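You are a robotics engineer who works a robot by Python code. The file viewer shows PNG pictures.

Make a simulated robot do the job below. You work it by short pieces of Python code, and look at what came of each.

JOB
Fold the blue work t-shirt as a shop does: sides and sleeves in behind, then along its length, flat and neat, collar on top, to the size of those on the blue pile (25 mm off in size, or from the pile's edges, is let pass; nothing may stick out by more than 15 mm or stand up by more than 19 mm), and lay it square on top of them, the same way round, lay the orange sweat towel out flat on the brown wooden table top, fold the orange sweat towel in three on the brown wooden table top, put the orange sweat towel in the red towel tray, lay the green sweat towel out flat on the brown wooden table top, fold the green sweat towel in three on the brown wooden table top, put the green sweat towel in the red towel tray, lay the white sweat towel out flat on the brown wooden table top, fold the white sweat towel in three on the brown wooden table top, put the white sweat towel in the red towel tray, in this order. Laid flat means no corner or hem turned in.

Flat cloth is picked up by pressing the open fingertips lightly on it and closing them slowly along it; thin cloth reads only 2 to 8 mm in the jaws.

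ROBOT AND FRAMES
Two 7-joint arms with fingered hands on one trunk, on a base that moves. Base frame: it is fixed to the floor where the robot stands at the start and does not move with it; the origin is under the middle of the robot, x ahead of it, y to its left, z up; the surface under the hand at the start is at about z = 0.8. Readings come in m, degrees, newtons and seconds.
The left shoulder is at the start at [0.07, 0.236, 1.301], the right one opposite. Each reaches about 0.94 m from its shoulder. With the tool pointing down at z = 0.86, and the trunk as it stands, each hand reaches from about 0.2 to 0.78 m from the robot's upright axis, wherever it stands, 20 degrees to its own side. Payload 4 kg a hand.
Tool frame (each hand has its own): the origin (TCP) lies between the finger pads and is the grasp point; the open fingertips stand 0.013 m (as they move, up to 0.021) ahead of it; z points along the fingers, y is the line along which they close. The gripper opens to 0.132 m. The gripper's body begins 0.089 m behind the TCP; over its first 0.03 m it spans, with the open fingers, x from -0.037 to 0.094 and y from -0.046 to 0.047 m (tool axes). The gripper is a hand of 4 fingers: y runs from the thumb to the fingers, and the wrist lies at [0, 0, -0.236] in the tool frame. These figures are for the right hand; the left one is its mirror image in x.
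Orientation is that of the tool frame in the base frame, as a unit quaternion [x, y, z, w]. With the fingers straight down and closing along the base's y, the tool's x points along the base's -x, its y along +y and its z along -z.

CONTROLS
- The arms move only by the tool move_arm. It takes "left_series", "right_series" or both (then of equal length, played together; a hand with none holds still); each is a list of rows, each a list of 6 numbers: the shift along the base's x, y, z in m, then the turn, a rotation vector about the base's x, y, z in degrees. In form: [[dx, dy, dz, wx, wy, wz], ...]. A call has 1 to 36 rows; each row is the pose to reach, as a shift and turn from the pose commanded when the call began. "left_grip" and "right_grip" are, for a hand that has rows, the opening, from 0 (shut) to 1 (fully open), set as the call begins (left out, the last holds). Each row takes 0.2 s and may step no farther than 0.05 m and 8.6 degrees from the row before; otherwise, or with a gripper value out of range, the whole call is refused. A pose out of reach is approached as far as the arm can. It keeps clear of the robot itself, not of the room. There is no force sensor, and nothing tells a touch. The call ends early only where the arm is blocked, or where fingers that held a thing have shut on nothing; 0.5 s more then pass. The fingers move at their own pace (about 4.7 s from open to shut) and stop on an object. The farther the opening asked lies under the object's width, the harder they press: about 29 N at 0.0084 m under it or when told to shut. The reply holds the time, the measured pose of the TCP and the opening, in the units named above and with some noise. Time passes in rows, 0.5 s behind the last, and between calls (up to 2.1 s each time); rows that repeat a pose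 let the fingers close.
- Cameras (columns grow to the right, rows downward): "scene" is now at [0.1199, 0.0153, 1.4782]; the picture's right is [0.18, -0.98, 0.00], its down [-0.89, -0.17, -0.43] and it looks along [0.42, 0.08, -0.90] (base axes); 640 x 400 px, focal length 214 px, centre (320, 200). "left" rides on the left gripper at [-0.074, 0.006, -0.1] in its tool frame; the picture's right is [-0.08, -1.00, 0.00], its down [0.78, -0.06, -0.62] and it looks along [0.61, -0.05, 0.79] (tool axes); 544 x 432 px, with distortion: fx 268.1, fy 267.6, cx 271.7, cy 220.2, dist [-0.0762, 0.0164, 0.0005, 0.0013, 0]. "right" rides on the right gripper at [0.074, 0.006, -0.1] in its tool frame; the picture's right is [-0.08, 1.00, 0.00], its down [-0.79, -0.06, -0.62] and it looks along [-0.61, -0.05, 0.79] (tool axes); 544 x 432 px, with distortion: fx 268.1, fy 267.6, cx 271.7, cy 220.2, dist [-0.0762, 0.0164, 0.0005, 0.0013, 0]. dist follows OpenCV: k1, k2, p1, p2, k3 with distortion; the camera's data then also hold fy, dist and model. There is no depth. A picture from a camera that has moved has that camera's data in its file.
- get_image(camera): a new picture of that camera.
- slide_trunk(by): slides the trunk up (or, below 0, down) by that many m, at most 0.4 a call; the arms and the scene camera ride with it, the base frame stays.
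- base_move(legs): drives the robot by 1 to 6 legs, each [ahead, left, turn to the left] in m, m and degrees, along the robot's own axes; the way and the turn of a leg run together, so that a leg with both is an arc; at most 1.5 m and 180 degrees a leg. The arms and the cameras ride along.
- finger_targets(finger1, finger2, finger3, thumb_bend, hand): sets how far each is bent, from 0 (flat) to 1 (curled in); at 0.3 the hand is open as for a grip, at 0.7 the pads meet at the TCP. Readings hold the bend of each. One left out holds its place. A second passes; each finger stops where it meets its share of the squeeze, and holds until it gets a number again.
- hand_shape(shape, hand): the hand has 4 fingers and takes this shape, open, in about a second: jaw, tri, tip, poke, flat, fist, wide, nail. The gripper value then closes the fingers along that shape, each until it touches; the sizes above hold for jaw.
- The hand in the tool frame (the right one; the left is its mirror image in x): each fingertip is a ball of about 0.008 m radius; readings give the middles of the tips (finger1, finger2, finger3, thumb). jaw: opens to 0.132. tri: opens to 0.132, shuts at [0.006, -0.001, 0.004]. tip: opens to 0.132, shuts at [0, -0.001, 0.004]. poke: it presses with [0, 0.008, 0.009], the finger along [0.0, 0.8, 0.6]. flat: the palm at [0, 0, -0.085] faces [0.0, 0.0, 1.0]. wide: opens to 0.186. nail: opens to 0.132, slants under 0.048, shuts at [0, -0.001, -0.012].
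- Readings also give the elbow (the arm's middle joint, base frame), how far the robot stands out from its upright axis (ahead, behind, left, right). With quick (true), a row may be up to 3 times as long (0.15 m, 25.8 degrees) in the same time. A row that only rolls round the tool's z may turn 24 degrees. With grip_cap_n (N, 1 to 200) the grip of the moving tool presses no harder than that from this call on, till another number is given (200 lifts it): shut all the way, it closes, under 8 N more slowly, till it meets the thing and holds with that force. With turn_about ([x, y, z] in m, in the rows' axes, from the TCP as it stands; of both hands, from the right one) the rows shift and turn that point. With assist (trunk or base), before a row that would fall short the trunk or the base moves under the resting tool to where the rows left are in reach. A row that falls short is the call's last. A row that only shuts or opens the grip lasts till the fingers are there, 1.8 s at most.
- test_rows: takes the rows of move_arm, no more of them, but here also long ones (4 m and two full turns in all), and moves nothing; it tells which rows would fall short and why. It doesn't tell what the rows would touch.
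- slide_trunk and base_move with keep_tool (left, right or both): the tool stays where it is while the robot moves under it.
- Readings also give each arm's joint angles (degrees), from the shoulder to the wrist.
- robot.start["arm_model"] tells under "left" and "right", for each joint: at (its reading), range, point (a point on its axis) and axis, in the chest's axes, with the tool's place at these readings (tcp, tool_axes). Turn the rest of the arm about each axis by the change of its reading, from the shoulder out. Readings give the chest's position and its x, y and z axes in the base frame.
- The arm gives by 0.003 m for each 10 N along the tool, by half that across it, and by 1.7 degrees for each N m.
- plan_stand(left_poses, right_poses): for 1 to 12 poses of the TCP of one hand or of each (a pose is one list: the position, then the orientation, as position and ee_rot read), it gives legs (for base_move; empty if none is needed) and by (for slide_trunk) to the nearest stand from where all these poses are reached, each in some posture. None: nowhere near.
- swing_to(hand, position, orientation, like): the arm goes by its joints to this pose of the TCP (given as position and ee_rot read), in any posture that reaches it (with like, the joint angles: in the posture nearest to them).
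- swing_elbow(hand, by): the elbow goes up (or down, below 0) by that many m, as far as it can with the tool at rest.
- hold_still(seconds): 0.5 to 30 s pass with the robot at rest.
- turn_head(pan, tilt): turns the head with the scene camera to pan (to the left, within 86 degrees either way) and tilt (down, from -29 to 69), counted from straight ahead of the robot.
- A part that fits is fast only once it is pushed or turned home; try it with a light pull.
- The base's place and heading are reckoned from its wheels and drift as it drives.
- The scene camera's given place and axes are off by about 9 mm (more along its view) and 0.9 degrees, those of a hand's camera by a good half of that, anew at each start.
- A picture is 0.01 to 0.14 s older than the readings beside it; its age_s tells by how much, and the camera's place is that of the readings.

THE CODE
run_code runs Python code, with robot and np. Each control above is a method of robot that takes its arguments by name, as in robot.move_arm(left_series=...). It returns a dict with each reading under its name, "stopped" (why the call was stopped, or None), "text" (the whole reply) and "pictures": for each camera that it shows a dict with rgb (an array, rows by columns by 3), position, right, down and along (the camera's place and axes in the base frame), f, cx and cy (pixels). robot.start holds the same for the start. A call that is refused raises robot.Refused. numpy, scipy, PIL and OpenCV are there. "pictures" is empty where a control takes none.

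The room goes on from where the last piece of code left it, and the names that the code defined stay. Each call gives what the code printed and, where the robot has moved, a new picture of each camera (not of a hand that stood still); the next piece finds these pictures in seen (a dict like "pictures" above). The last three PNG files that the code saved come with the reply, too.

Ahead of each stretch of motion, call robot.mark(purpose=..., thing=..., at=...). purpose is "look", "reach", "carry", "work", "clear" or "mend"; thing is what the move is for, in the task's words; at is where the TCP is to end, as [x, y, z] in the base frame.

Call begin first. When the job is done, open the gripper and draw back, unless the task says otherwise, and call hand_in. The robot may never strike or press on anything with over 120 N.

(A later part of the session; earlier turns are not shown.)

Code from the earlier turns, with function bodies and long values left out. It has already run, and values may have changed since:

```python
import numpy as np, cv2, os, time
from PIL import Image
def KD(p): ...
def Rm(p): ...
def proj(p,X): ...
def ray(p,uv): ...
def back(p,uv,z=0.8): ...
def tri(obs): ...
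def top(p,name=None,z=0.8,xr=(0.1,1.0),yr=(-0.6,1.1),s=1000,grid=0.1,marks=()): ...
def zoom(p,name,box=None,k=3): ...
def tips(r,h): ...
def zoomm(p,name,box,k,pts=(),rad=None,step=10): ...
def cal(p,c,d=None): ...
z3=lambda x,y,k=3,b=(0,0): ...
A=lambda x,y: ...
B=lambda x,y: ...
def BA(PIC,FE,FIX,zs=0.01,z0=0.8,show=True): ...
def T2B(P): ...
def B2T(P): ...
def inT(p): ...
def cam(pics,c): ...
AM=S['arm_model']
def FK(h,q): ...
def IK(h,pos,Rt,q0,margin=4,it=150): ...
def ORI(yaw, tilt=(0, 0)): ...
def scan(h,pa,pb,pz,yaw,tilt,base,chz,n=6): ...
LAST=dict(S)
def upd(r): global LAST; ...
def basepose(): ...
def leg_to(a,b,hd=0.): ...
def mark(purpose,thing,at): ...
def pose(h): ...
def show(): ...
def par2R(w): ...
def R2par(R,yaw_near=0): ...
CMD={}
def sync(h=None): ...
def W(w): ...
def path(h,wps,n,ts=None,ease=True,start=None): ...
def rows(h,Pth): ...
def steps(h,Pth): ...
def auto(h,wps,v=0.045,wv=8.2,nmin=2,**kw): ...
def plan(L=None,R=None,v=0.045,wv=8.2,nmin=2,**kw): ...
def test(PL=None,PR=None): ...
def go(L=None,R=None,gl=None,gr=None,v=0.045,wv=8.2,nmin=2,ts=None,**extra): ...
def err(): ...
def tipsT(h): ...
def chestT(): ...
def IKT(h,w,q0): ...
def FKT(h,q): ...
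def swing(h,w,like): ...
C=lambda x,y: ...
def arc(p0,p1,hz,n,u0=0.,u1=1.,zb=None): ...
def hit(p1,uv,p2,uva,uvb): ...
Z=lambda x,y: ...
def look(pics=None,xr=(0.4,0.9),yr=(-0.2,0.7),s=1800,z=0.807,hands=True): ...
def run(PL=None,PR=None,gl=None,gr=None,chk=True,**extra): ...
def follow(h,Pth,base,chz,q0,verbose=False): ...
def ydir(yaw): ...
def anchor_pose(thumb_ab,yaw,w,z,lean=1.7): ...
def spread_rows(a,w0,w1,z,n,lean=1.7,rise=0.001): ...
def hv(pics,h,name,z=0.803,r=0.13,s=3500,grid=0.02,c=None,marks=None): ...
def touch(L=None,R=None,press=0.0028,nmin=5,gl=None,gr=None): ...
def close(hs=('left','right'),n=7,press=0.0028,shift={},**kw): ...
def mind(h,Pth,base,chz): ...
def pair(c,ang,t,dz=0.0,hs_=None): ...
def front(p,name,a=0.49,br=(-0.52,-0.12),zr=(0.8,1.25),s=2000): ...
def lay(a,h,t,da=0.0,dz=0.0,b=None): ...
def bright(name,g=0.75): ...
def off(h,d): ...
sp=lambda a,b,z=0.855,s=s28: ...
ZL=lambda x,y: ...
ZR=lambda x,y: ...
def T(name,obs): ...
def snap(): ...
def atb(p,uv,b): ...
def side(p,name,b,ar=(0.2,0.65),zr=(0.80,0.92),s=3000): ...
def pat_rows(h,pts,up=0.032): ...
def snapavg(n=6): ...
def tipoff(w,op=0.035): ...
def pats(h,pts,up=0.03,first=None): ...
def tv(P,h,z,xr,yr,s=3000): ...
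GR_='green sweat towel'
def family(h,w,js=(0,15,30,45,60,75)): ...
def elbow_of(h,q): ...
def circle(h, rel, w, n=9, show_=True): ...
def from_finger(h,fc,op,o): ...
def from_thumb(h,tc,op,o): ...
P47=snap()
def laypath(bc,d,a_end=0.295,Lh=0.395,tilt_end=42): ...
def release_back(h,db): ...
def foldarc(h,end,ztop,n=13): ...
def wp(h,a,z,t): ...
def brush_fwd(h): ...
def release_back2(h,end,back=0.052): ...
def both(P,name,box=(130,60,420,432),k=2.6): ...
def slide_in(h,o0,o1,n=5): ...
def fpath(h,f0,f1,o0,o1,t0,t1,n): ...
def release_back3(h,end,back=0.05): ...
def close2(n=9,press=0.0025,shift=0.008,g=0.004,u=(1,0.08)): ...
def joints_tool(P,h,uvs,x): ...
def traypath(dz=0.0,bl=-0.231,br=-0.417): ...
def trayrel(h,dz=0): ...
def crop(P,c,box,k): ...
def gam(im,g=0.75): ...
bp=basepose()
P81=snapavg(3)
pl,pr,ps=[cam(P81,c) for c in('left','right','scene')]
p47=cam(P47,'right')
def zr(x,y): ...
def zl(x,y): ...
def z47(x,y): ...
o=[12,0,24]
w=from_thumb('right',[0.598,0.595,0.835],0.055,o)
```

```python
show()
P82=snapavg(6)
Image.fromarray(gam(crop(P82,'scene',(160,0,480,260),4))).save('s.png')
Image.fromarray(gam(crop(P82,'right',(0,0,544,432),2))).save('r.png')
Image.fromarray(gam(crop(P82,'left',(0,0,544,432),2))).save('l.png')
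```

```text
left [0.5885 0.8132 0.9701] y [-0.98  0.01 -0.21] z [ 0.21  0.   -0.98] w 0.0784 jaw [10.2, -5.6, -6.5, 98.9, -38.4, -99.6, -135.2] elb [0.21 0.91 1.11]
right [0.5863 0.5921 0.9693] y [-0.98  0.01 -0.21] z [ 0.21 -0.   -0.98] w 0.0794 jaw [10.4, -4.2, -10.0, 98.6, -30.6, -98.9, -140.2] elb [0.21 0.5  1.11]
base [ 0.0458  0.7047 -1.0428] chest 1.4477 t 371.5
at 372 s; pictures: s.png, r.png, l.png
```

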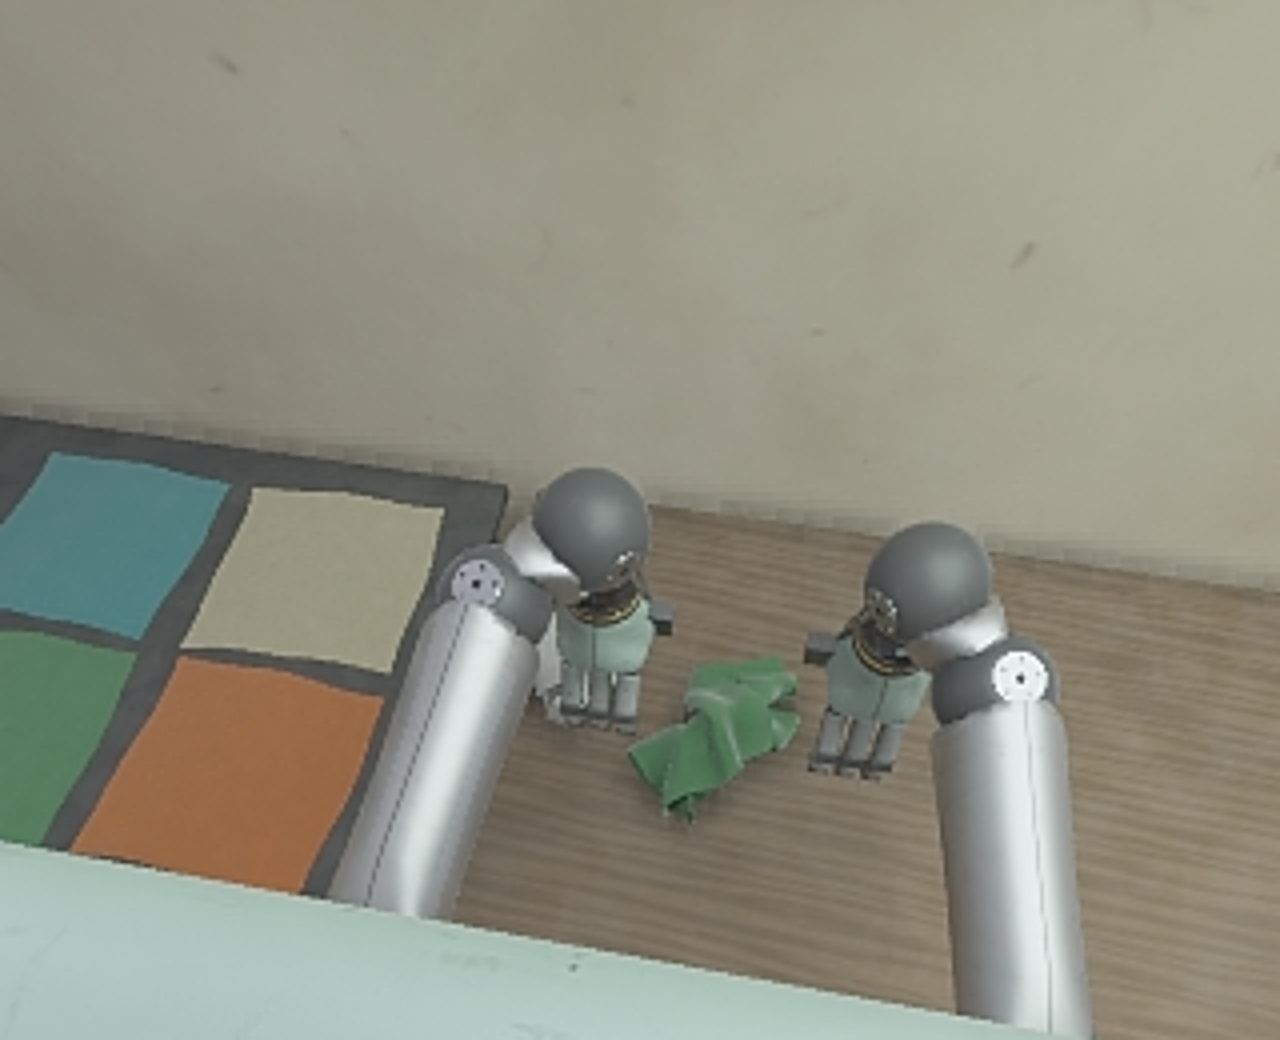

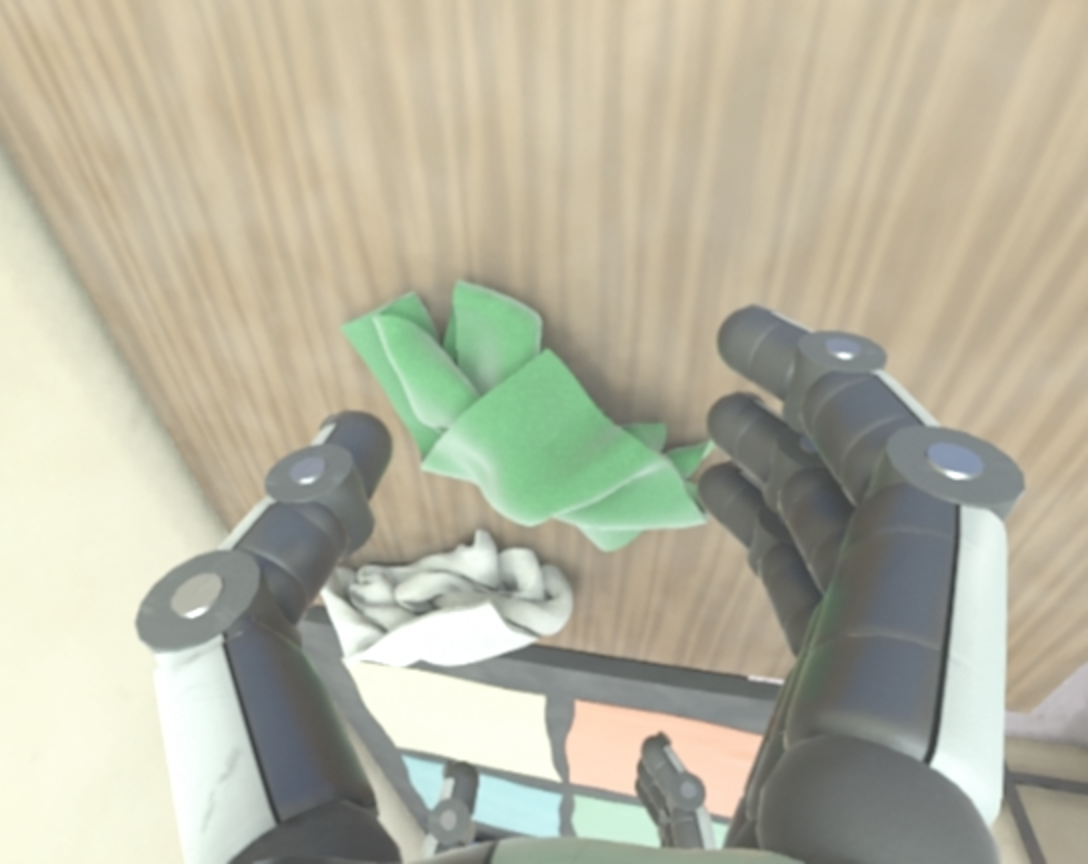

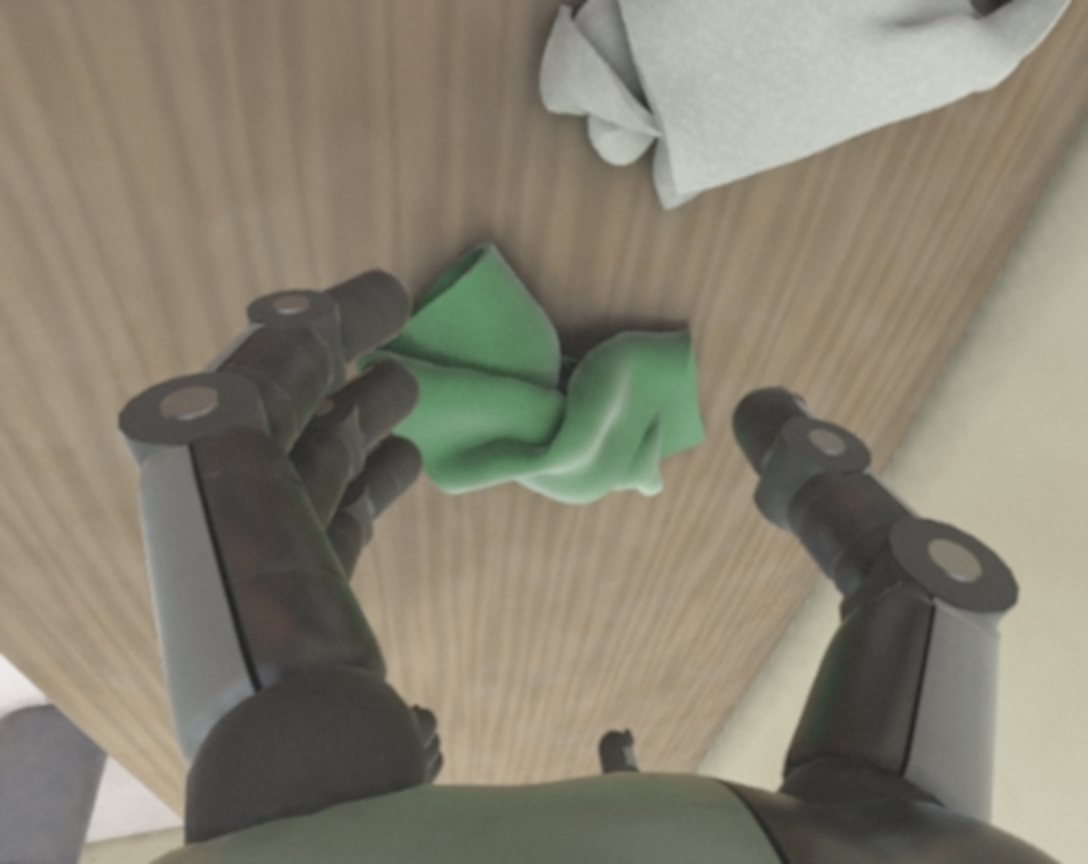

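```python
Image.fromarray(crop(P82,'right',(160,125,370,285),6)).save('r.png')
Image.fromarray(gam(crop(P82,'left',(165,110,365,260),6))).save('l.png')
Image.fromarray(gam(crop(P82,'scene',(308,155,368,212),18))).save('s.png')
for c in('scene','left','right'): print(c,np.round(cam(P82,c)['position'],3))
for n in range(74,82):
    P=globals().get('P%d'%n)
    if P: print(n,{c:np.round(cam(P,c)['position'],2).tolist() for c in P})
```

```text
scene [0.161 0.719 1.633]
left [0.553 0.887 1.071]
right [0.557 0.512 1.067]
74 {'scene': [0.22, 0.3, 1.63], 'left': [0.38, 0.44, 0.99], 'right': [0.4, 0.11, 0.99]}
75 {'scene': [0.22, 0.3, 1.63], 'left': [0.37, 0.45, 0.92], 'right': [0.41, 0.11, 0.92]}
76 {'scene': [0.22, 0.3, 1.63], 'left': [0.38, 0.45, 0.91], 'right': [0.42, 0.11, 0.91]}
77 {'scene': [0.22, 0.3, 1.63], 'left': [0.48, 0.45, 1.1], 'right': [0.49, 0.11, 1.11]}
78 {'scene': [0.2, -0.22, 1.63], 'left': [0.46, -0.07, 1.1], 'right': [0.46, -0.41, 1.11]}
79 {'scene': [0.2, -0.22, 1.63], 'left': [0.65, -0.16, 0.94], 'right': [0.66, -0.5, 0.94]}
80 {'scene': [0.2, -0.22, 1.63], 'left': [0.61, -0.16, 1.05], 'right': [0.62, -0.5, 1.05]}
81 {'scene': [0.16, 0.72, 1.63], 'left': [0.55, 0.89, 1.07], 'right': [0.56, 0.51, 1.07]}
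at 372 s; pictures: r.png, l.png, s.png
```

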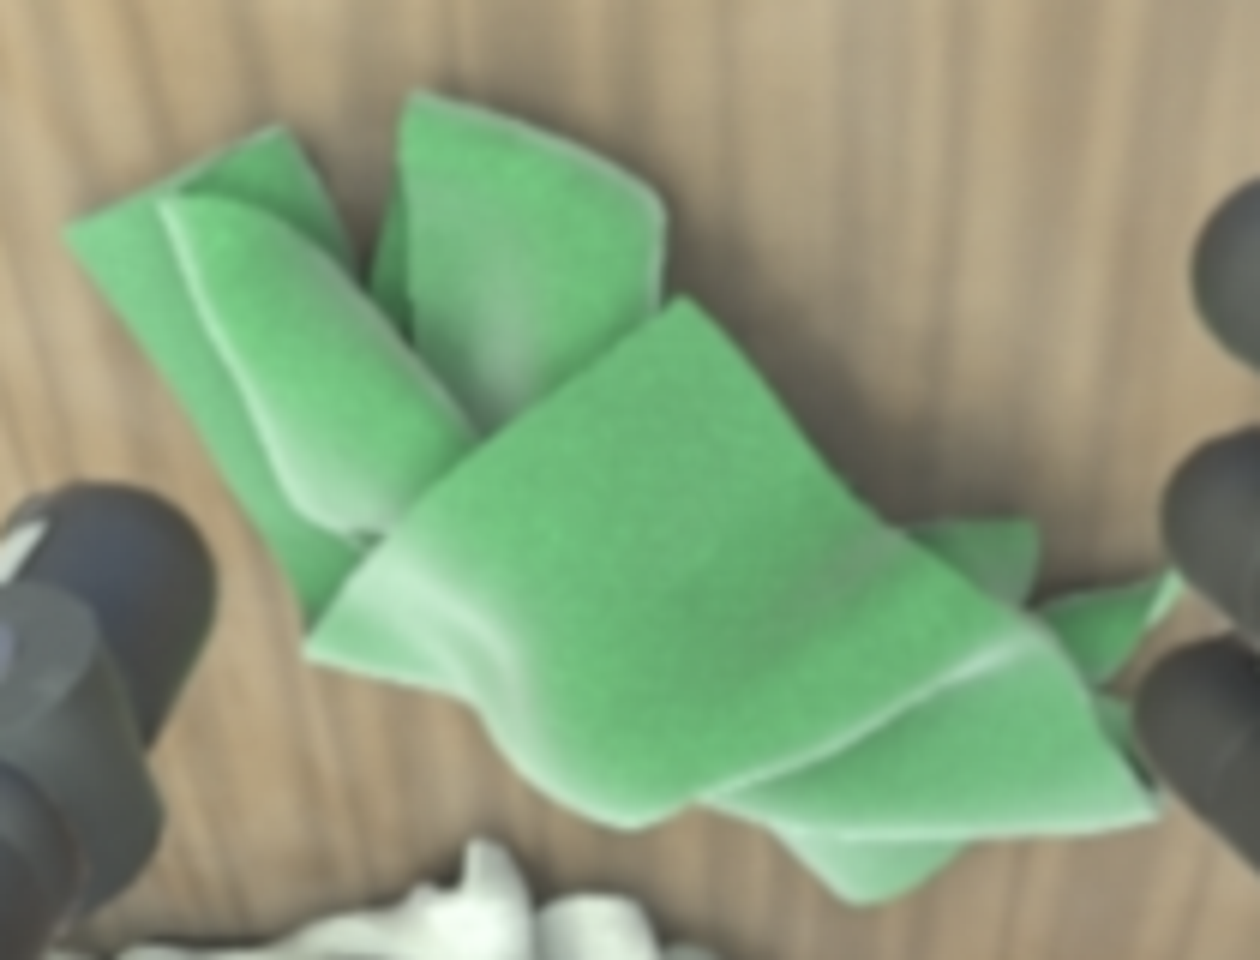

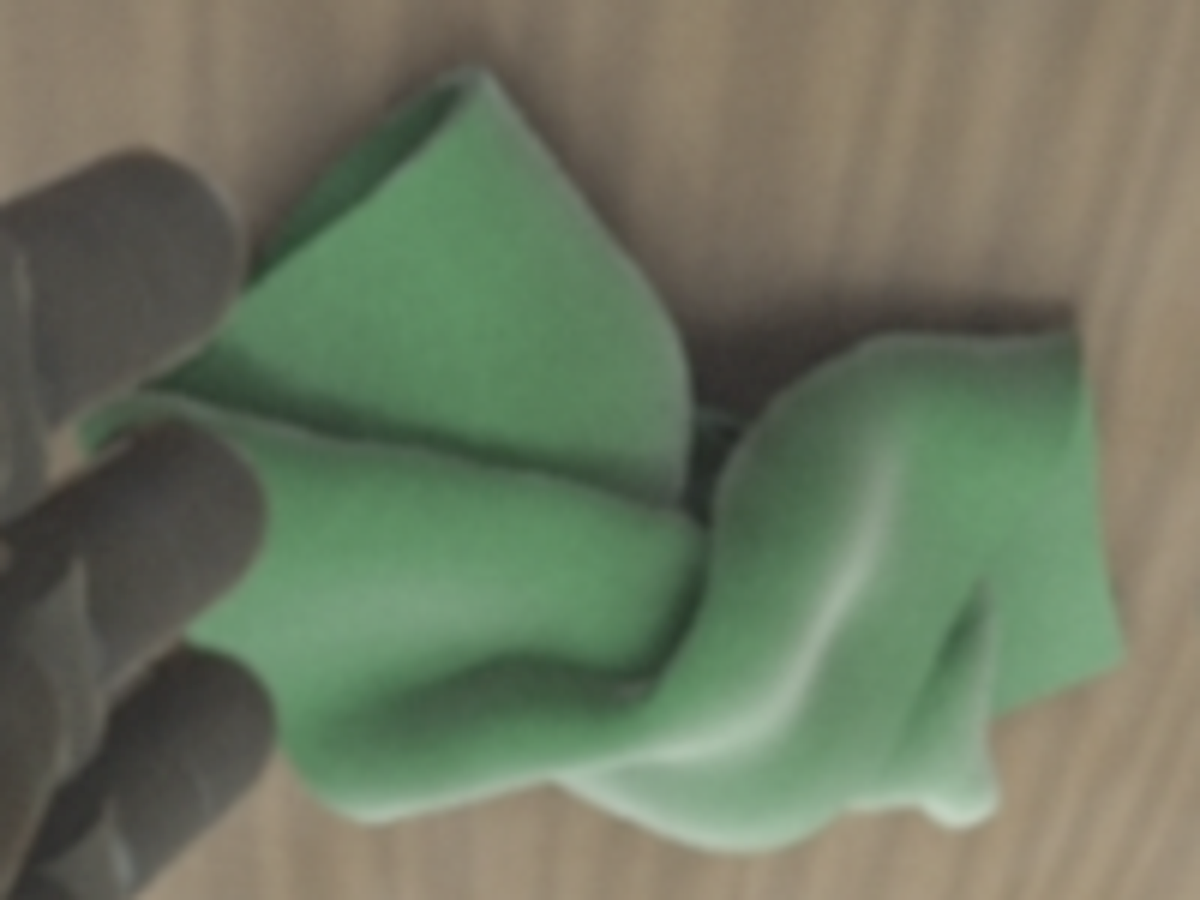

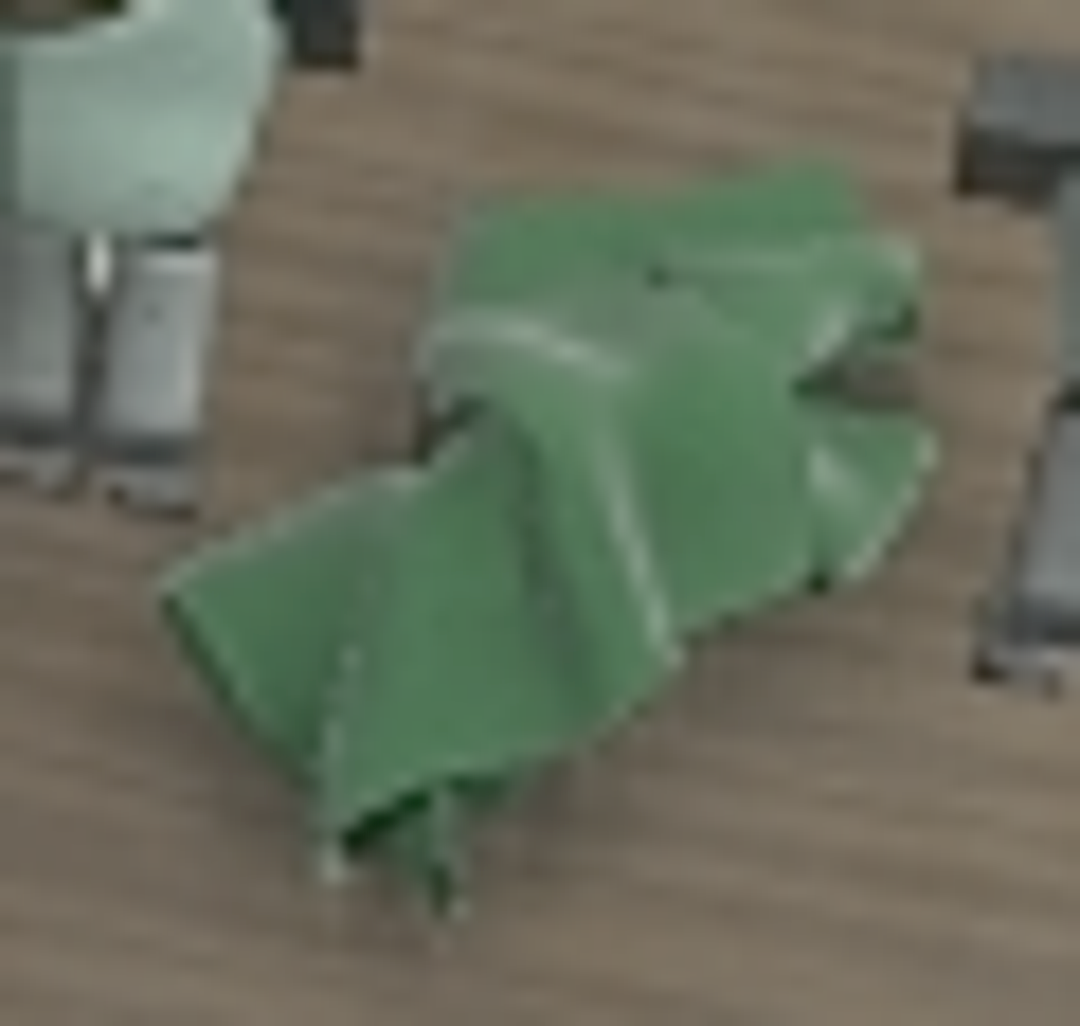

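```python
def tst(h,wps,v=0.045):
    P=plan(wps,None,v=v)[0] if h=='left' else plan(None,wps,v=v)[1]
    kw={h+'_series':rows(h,np.array(P)[np.unique(np.round(np.linspace(0,len(P)-1,min(len(P),36))).astype(int))])}
    return len(P),robot.test_rows(**kw)['text'][:260]
for o in([12,0,24],[12,10,24],[12,15,20],[25,0,20],[25,10,20],[25,15,25],[0,10,25],[12,5,12]):
    pre=from_thumb('right',(0.600,0.605,0.835),0.055,o)
    fin=from_thumb('right',(0.615,0.665,0.818),0.01,o)
    mid=(CMD['right']+pre)/2; mid[3]=o[0]+15; mid[5]=2; mid[4]=12
    print(o,np.round(pre[:3],3),tst('right',[pre,fin]),'\n   ',tst('right',[mid,pre,fin]))
```

```text
[12, 0, 24] [0.592 0.637 0.854] (19, "right hand would fall short: row 6, 8, 9, 10, 11, 12, 13, 14, 15, 16, 17, 18, 19 (row 6: the arm would meet the robot's body; short by 0.002 m and 3.0 degrees; another posture of the arm reaches the last pose; with assist the robot looks for a place from which") 
    (20, 'every row is in reach\nright fingertips at the last pose, as now bent (base frame): [[0.405, 0.829, 0.839], [0.426, 0.838, 0.842], [0.447, 0.847, 0.844], [0.466, 0.757, 0.804]]')
[12, 10, 24] [0.59  0.637 0.852] (19, "right hand would fall short: row 6, 7, 8, 9, 10, 11, 12, 13, 14, 15, 16, 17, 18, 19 (row 6: the arm would meet the robot's body; short by 0.003 m and 4.0 degrees; another posture of the arm reaches the last pose; with assist the robot looks for a place from wh") 
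    (19, "right hand would fall short: row 14 (row 14: the arm would meet the robot's body; short by 0.008 m and 5.0 degrees; another posture of the arm reaches the last pose; with assist the robot looks for a place from which the rows are in reach)\nright fingertips at ")
[12, 15, 20] [0.59  0.638 0.849] (18, "right hand would fall short: row 6, 7, 8, 9, 10, 11, 12, 13, 14, 15, 16, 17, 18 (row 6: the arm would meet the robot's body; short by 0.007 m and 8.0 degrees; another posture of the arm reaches the last pose; with assist the robot looks for a place from which ") 
    (18, "right hand would fall short: row 15 (row 15: the arm would meet the robot's body; short by 0.008 m and 2.0 degrees; another posture of the arm reaches the last pose; with assist the robot looks for a place from which the rows are in reach)\nright fingertips at ")
[25, 0, 20] [0.584 0.636 0.85 ] (16, "right hand would fall short: row 6, 7, 8, 9, 10, 11, 12, 13, 14, 15, 16 (row 6: the arm would meet the robot's body; short by 0.009 m and 7.0 degrees; another posture of the arm reaches the last pose; with assist the robot looks for a place from which the rows") 
    (17, "right hand would fall short: row 12 (row 12: the arm would meet the robot's body; short by 0.007 m and 4.0 degrees; another posture of the arm reaches the last pose; with assist the robot looks for a place from which the rows are in reach)\nright fingertips at ")
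[25, 10, 20] [0.583 0.636 0.848] (16, "right hand would fall short: row 6, 7, 8, 9, 10, 11, 12, 13, 14, 15, 16 (row 6: the arm would meet the robot's body; short by 0.01 m and 7.0 degrees; another posture of the arm reaches the last pose; with assist the robot looks for a place from which the rows ") 
    (16, "right hand would fall short: row 13 (row 13: the arm would meet the robot's body; short by 0.015 m and 5.0 degrees; another posture of the arm reaches the last pose; with assist the robot looks for a place from which the rows are in reach)\nright fingertips at ")
[25, 15, 25] [0.582 0.635 0.849] (16, "right hand would fall short: row 5, 6, 7, 8, 9, 10, 11, 12, 13, 14, 15, 16 (row 5: the arm would meet the robot's body; short by 0.008 m and 8.0 degrees; another posture of the arm reaches the last pose; with assist the robot looks for a place from which the r") 
    (18, "right hand would fall short: row 14 (row 14: the arm would meet the robot's body; short by 0.011 m and 5.0 degrees; another posture of the arm reaches the last pose; with assist the robot looks for a place from which the rows are in reach)\nright fingertips at ")
[0, 10, 25] [0.598 0.637 0.854] (21, "right hand would fall short: row 7, 8, 9, 10, 11, 12, 13, 14, 15, 16, 17, 18, 19, 20, 21 (row 7: the arm would meet the robot's body; short by 0.005 m and 8.0 degrees; another posture of the arm reaches the last pose; with assist the robot looks for a place fr") 
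    (21, "right hand would fall short: row 16 (row 16: the arm would meet the robot's body; short by 0.01 m and 7.0 degrees; another posture of the arm reaches the last pose; with assist the robot looks for a place from which the rows are in reach)\nright fingertips at t")
[12, 5, 12] [0.592 0.64  0.846] (18, "right hand would fall short: row 9, 10, 11, 12, 13, 14, 15, 16, 17, 18 (row 9: the arm would meet the robot's body; short by 0.005 m and 3.0 degrees; another posture of the arm reaches the last pose; with assist the robot looks for a place from which the rows ") 
    (17, 'every row is in reach\nright fingertips at the last pose, as now bent (base frame): [[0.404, 0.833, 0.825], [0.425, 0.842, 0.829], [0.446, 0.851, 0.832], [0.466, 0.755, 0.812]]')
at 372 s; pictures: scene
```

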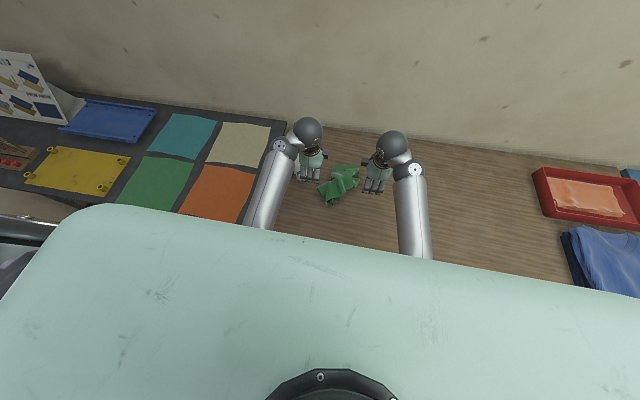

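```python
base=basepose(); chz=LAST['chest position'][2]
o=[15,0,22]
pre=from_thumb('right',(0.600,0.605,0.835),0.055,o); fin=from_thumb('right',(0.616,0.668,0.818),0.01,o)
res=circle('right',pre[:3]-[base[0],base[1],chz],o)
print(AM['right']['range'])
lift=W([0.60,0.60,1.25,90,50,0])
Pth=path('right',[fin,W([0.60,0.64,1.0,45,20,10]),lift],24,start=pre)
for sw,c,q in res:
    if c<1: print(sw,follow('right',Pth,base,chz,q))
```

```text
0 0.0 [ 23  -5   8  58 -63 -74 -48] elb [ 0.23 -0.21 -0.31]
15 0.0 [ 26   1  -3  55 -70 -64 -34] elb [ 0.25 -0.24 -0.3 ]
30 0.0 [ 30   7 -16  54 -72 -53 -24] elb [ 0.26 -0.27 -0.29]
45 0.0 [ 34  12 -31  55 -71 -41 -15] elb [ 0.28 -0.29 -0.27]
60 0.0 [ 39  17 -47  56 -68 -29  -6] elb [ 0.3  -0.31 -0.25]
75 0.0 [ 46  20 -63  58 -63 -17   3] elb [ 0.32 -0.33 -0.22]
90 0.0 [ 54  22 -82  61 -56  -6  13] elb [ 0.34 -0.34 -0.19]
105 0.0 [  62   22 -101   64  -46    3   24] elb [ 0.36 -0.34 -0.16]
120 0.0 [  71   20 -120   67  -33   11   37] elb [ 0.38 -0.33 -0.12]
135 0.0 [  79   15 -138   69  -19   15   51] elb [ 0.4  -0.31 -0.09]
[[-66.0, 170.0], [-23.0, 147.0], [-147.0, 147.0], [2.0, 144.0], [-84.0, 84.0], [-115.0, 115.0], [-172.0, 172.0]]
0 (np.float64(0.0), [25, -5, 3, 54, -57, -71, -50], [16, -20, -1, 131, -70, -108, -121])
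15 (np.float64(0.0), [28, 0, -7, 51, -64, -62, -38], [16, -20, -1, 131, -70, -108, -121])
30 (np.float64(0.0), [31, 5, -18, 50, -67, -52, -28], [115, 24, -111, 130, -81, -38, 18])
45 (np.float64(0.0), [35, 9, -32, 49, -67, -40, -18], [115, 24, -111, 130, -81, -38, 18])
60 (np.float64(0.0), [41, 13, -48, 50, -65, -28, -9], [115, 24, -111, 130, -81, -38, 18])
75 (np.float64(0.0), [47, 16, -65, 52, -61, -16, 1], [115, 24, -111, 130, -81, -38, 18])
90 (np.float64(0.0), [54, 18, -83, 55, -55, -5, 11], [115, 24, -111, 130, -81, -38, 18])
105 (np.float64(0.0), [62, 18, -101, 59, -45, 5, 23], [115, 24, -111, 130, -81, -38, 18])
120 (np.float64(0.0), [70, 16, -120, 62, -33, 12, 37], [128, 17, -126, 131, -67, -34, 21])
135 (np.float64(0.0), [77, 12, -138, 64, -19, 17, 51], [142, 3, -141, 132, -46, -30, 26])
at 372 s; pictures: none, as the robot has not moved
```

```python
def simswing(h,w,like,n=8):
    q1,e,er=IKT(h,w,like); q0=np.array(LAST[h+'_joint angles'],float); c,Rc=chestT()
    print(np.round(q1),round(e,1),round(er,1))
    op=LAST[h+'_gripper_width']
    for u in np.linspace(0,1,n+1):
        p,R,pts,_=FK(h,q0+(q1-q0)*u); p=c+Rc@p; R=Rc@R
        tp=[p+R@np.array(v) for v in([0.023,0.008+op/2,0.005],[-0.023,0.008+op/2,0.005],[0,-0.01-op/2,0.004])]
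        print(round(u,2),np.round(p,3),'min tip z',round(min(t[2] for t in tp),3),'z',np.round(R[:,2],2))
app=from_thumb('right',(0.597,0.585,0.865),0.06,o)
print(app)
simswing('right',app,[34,14,-35,62,-71,-41,-15])
```

```text
[ 0.58664724  0.61932521  0.88318242 15.          0.         22.        ]
[ 34.  15. -32.  62. -78. -40.  -7.] 0.0 0.0
0.0 [0.584 0.59  0.97 ] min tip z 0.955 z [ 0.21 -0.   -0.98]
0.12 [0.61  0.607 0.963] min tip z 0.943 z [ 0.28  0.02 -0.96]
0.25 [0.629 0.623 0.953] min tip z 0.931 z [ 0.33  0.07 -0.94]
0.38 [0.639 0.637 0.942] min tip z 0.919 z [ 0.34  0.13 -0.93]
0.5 [0.641 0.647 0.928] min tip z 0.908 z [ 0.32  0.19 -0.93]
0.62 [0.636 0.65  0.914] min tip z 0.899 z [ 0.27  0.25 -0.93]
0.75 [0.624 0.647 0.901] min tip z 0.892 z [ 0.2   0.3  -0.93]
0.88 [0.608 0.637 0.89 ] min tip z 0.873 z [ 0.11  0.34 -0.93]
1.0 [0.587 0.619 0.883] min tip z 0.861 z [ 0.    0.37 -0.93]
at 372 s; pictures: none, as the robot has not moved
```

```python
mark('reach',GR_,[0.615,0.675,0.825])
swing('right',app,[34,14,-35,62,-74,-41,-12]); show(); err()
P83=snapavg(5)
print(np.round(tipsT('right'),3))
Image.fromarray(crop(P83,'right',(0,0,544,432),2)).save('r.png')
Image.fromarray(gam(crop(P83,'scene',(300,130,420,230),9))).save('s.png')
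```

```text
left [0.5884 0.8138 0.9702] y [-0.98  0.01 -0.21] z [ 0.21  0.   -0.98] w 0.0784 jaw [10.1, -5.6, -6.4, 99.1, -38.4, -99.7, -135.2] elb [0.21 0.9  1.11]
right [0.5873 0.619  0.8826] y [-0.26  0.9   0.36] z [-0.01  0.37 -0.93] w 0.0794 jaw [34.3, 16.2, -32.9, 63.3, -78.0, -38.2, -5.9] elb [0.32 0.39 1.18]
base [ 0.0457  0.7049 -1.0428] chest 1.4476 t 374.8
left meas-cmd mm [-0.1  0.5  0.1] deg [ 0. -0. -0.] w 0.0784 bend [0.46, 0.46, 0.46, 0.47]
right meas-cmd mm [ 0.6 -0.3 -0.6] deg [0.  0.3 0. ] w 0.0794 bend [0.46, 0.46, 0.46, 0.47]
[[0.553 0.659 0.891]
 [0.575 0.664 0.895]
 [0.597 0.67  0.897]
 [0.6   0.576 0.861]]
at 375 s; pictures: scene, right, r.png, s.png
```

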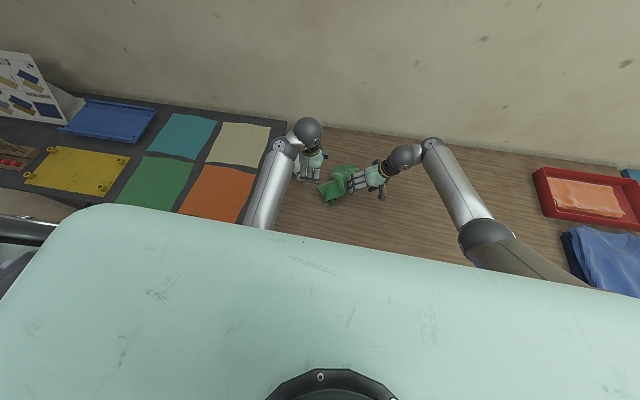

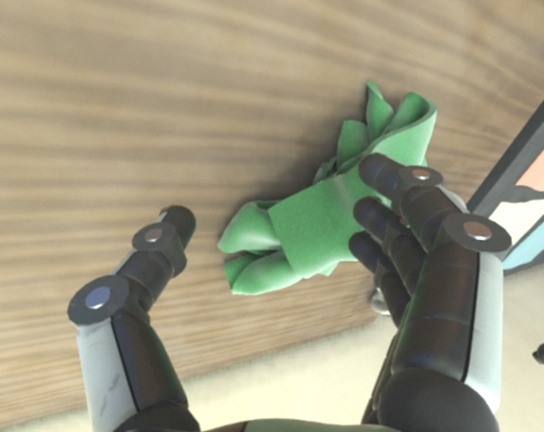

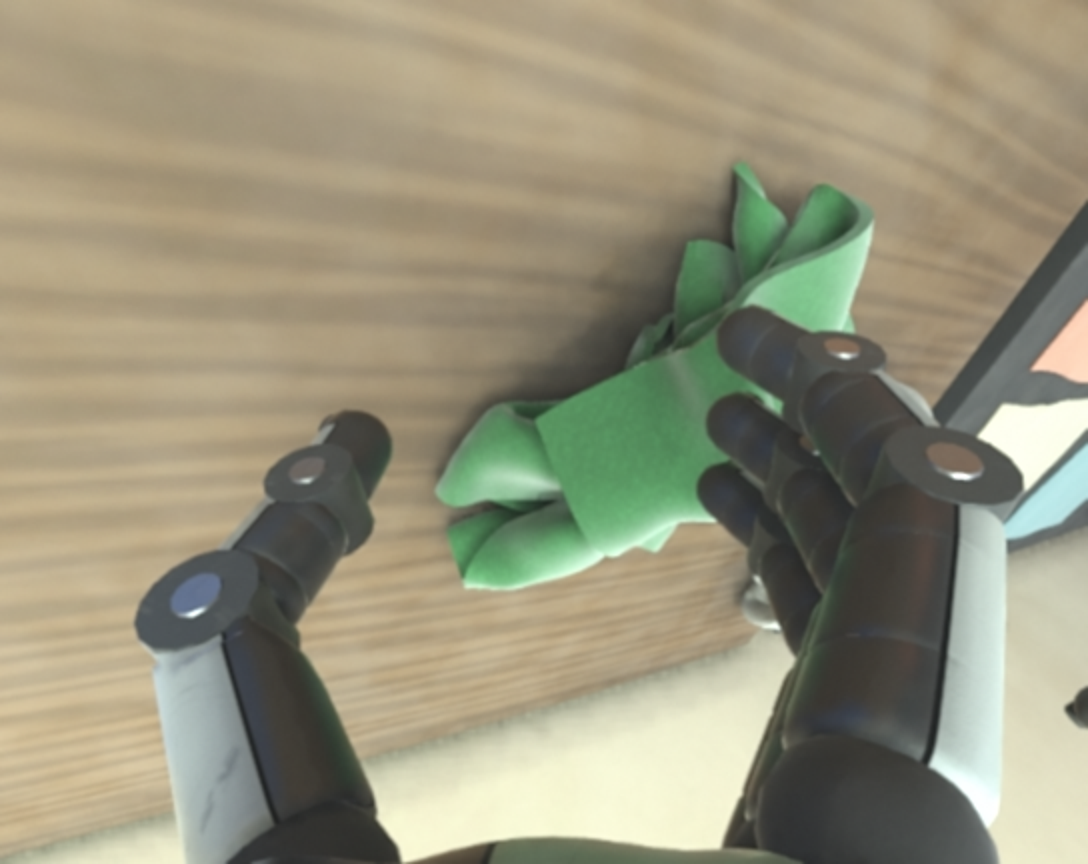

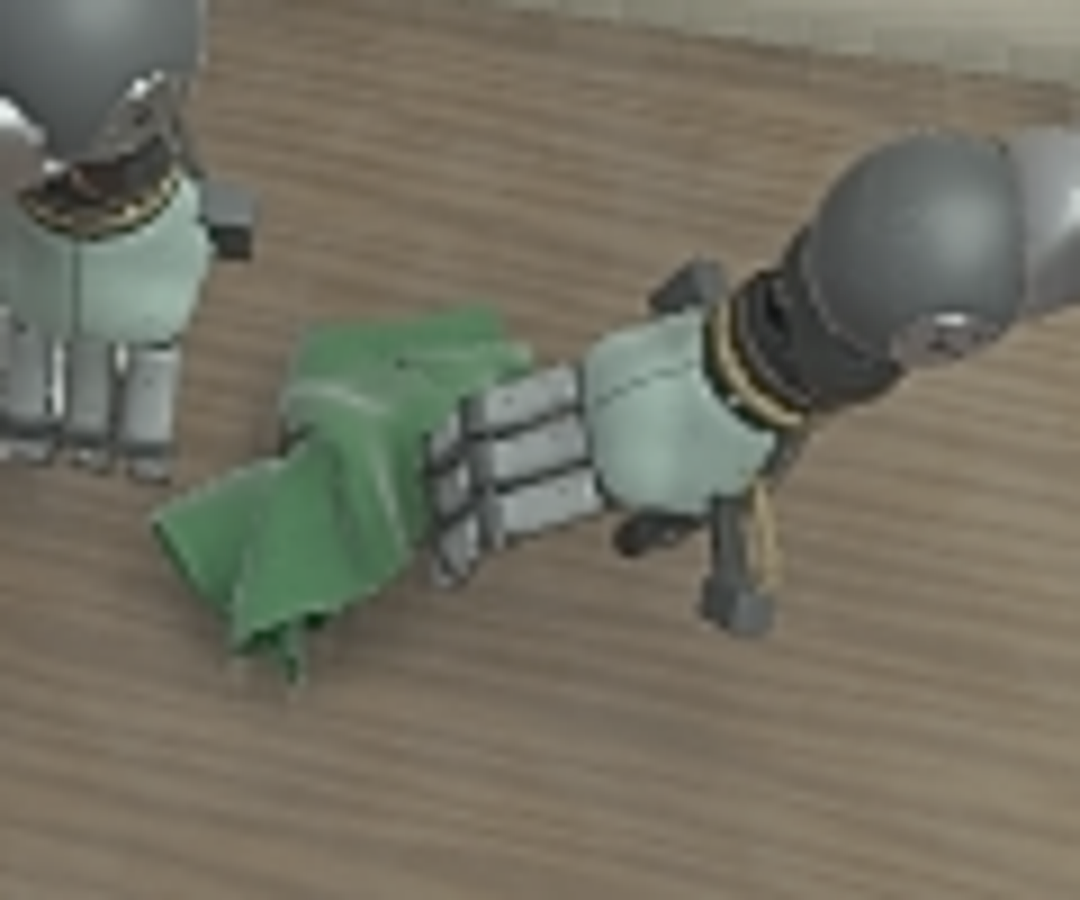

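```python
a_,b_=cam(P82,'right'),cam(P83,'right')
T('G1',[(a_,(160+683/6,125+296/6)),(b_,(268.5,209.5))])
T('ridge',[(a_,(160+895/6,125+535/6)),(b_,(335,175.5))])
T('lobetip',[(a_,(160+415/6,125+92/6)),(b_,(218.5,246))])
T('lobe2',[(a_,(160+660/6,125+200/6)),(b_,(250,202))])
T('c3',[(a_,(160+1180/6,125+572/6)),(b_,(370.5,82))])
T('c4',[(a_,(160+1035/6,125+522/6)),(b_,(344.5,120.5))])
Image.fromarray(crop(P83,'right',(200,70,450,310),5)).save('r.png')
```

```text
G1 [0.6174 0.6418 0.8318] [[-0.1, 1.5], [-2.1, -0.5]]
ridge [0.5791 0.6735 0.8507] [[0.1, 0.5], [-0.9, -0.1]]
lobetip [0.6682 0.6139 0.8125] [[-0.2, 1.4], [-1.7, -0.5]]
lobe2 [0.6264 0.6357 0.809 ] [[-0.2, 2.1], [-2.7, -0.7]]
c3 [0.5281 0.7058 0.813 ] [[0.3, 1.0], [-1.9, 0.2]]
c4 [0.5562 0.6975 0.8113] [[0.1, 0.8], [-1.2, -0.0]]
at 375 s; pictures: r.png
```

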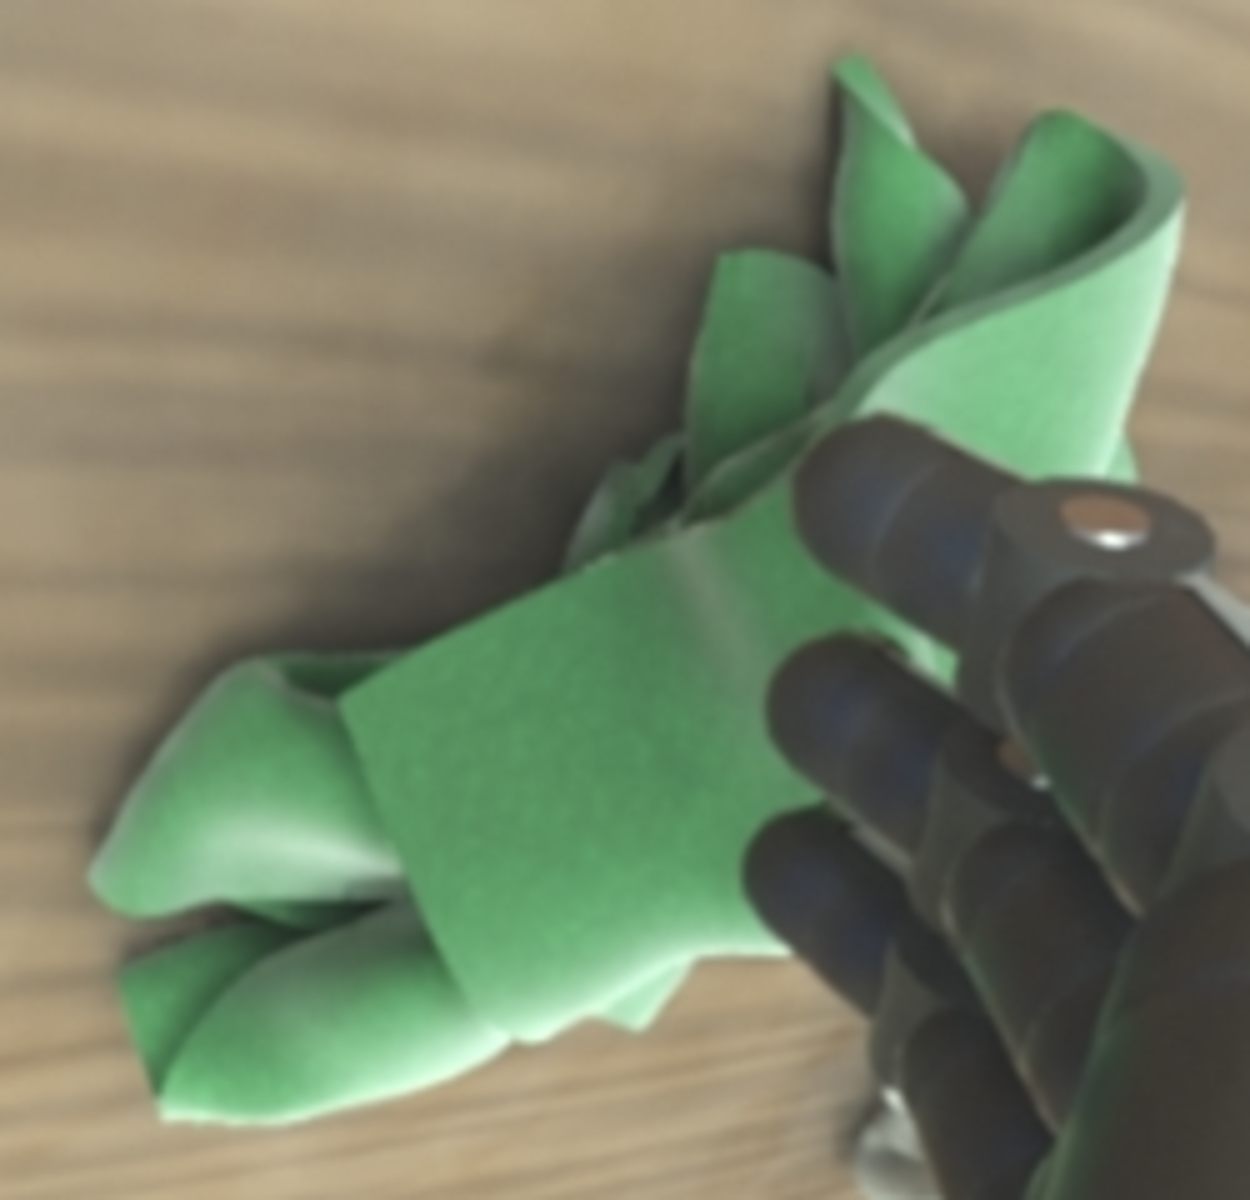

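```python
o=[15,-6,40]
w1=from_thumb('right',(0.603,0.612,0.826),0.046,o)
w2=from_thumb('right',(0.607,0.636,0.819),0.046,o)
w3=from_thumb('right',(0.612,0.662,0.821),0.046,o)
PR=np.r_[path('right',[w1],6),path('right',[w2,w3],5,start=w1)]
print(np.round(PR,3)); print(steps('right',PR))
r=test(None,PR)
if r['text'].startswith('every'):
    run(None,PR,gr=0.046); show(); err(); print(np.round(tipsT('right'),3))
    P84=snapavg(4); Image.fromarray(crop(P84,'right',(120,60,460,380),4)).save('r.png')
```

```text
[[ 0.588  0.621  0.879 15.    -0.75  24.25 ]
 [ 0.589  0.624  0.873 15.    -1.8   27.4  ]
 [ 0.591  0.626  0.867 15.    -3.    31.   ]
 [ 0.593  0.629  0.86  15.    -4.2   34.6  ]
 [ 0.595  0.632  0.854 15.    -5.25  37.75 ]
 [ 0.596  0.634  0.85  15.    -6.    40.   ]
 [ 0.597  0.641  0.847 15.    -6.    40.   ]
 [ 0.599  0.652  0.844 15.    -6.    40.   ]
 [ 0.601  0.664  0.843 15.    -6.    40.   ]
 [ 0.603  0.676  0.844 15.    -6.    40.   ]
 [ 0.605  0.684  0.845 15.    -6.    40.   ]]
(np.float64(0.012361203790554668), np.float64(3.792426710261638))
11 rows: every row is in reach
right fingertips at the last pose, as now bent (base frame): [[0.398, 0.826, 0.87], [0.418, 0.836, 0.872], [0.439, 0.846, 0.874], [0.456, 0.77, 0.81]]
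left [0.5888 0.814  0.9702] y [-0.98  0.01 -0.21] z [ 0.21  0.   -0.98] w 0.0784 jaw [10.1, -5.6, -6.5, 99.1, -38.5, -99.7, -135.2] elb [0.21 0.9  1.11]
right [0.6066 0.6836 0.8438] y [-0.22  0.73  0.64] z [-0.1   0.64 -0.76] w 0.0455 jaw [48.6, 0.6, -9.7, 6.4, -64.5, -34.8, -51.8] elb [0.39 0.47 1.24]
base [ 0.0457  0.7049 -1.0428] chest 1.4478 t 377.5
left meas-cmd mm [0.3 0.8 0.1] deg [ 0. -0. -0.] w 0.0784 bend [0.46, 0.46, 0.46, 0.47]
right meas-cmd mm [ 1.6  0.  -1.5] deg [-0.1  0.2  0.1] w 0.0455 bend [0.56, 0.56, 0.56, 0.56]
[[0.577 0.705 0.858]
 [0.599 0.71  0.86 ]
 [0.622 0.714 0.862]
 [0.613 0.661 0.819]]
at 378 s; pictures: scene, right, r.png
```

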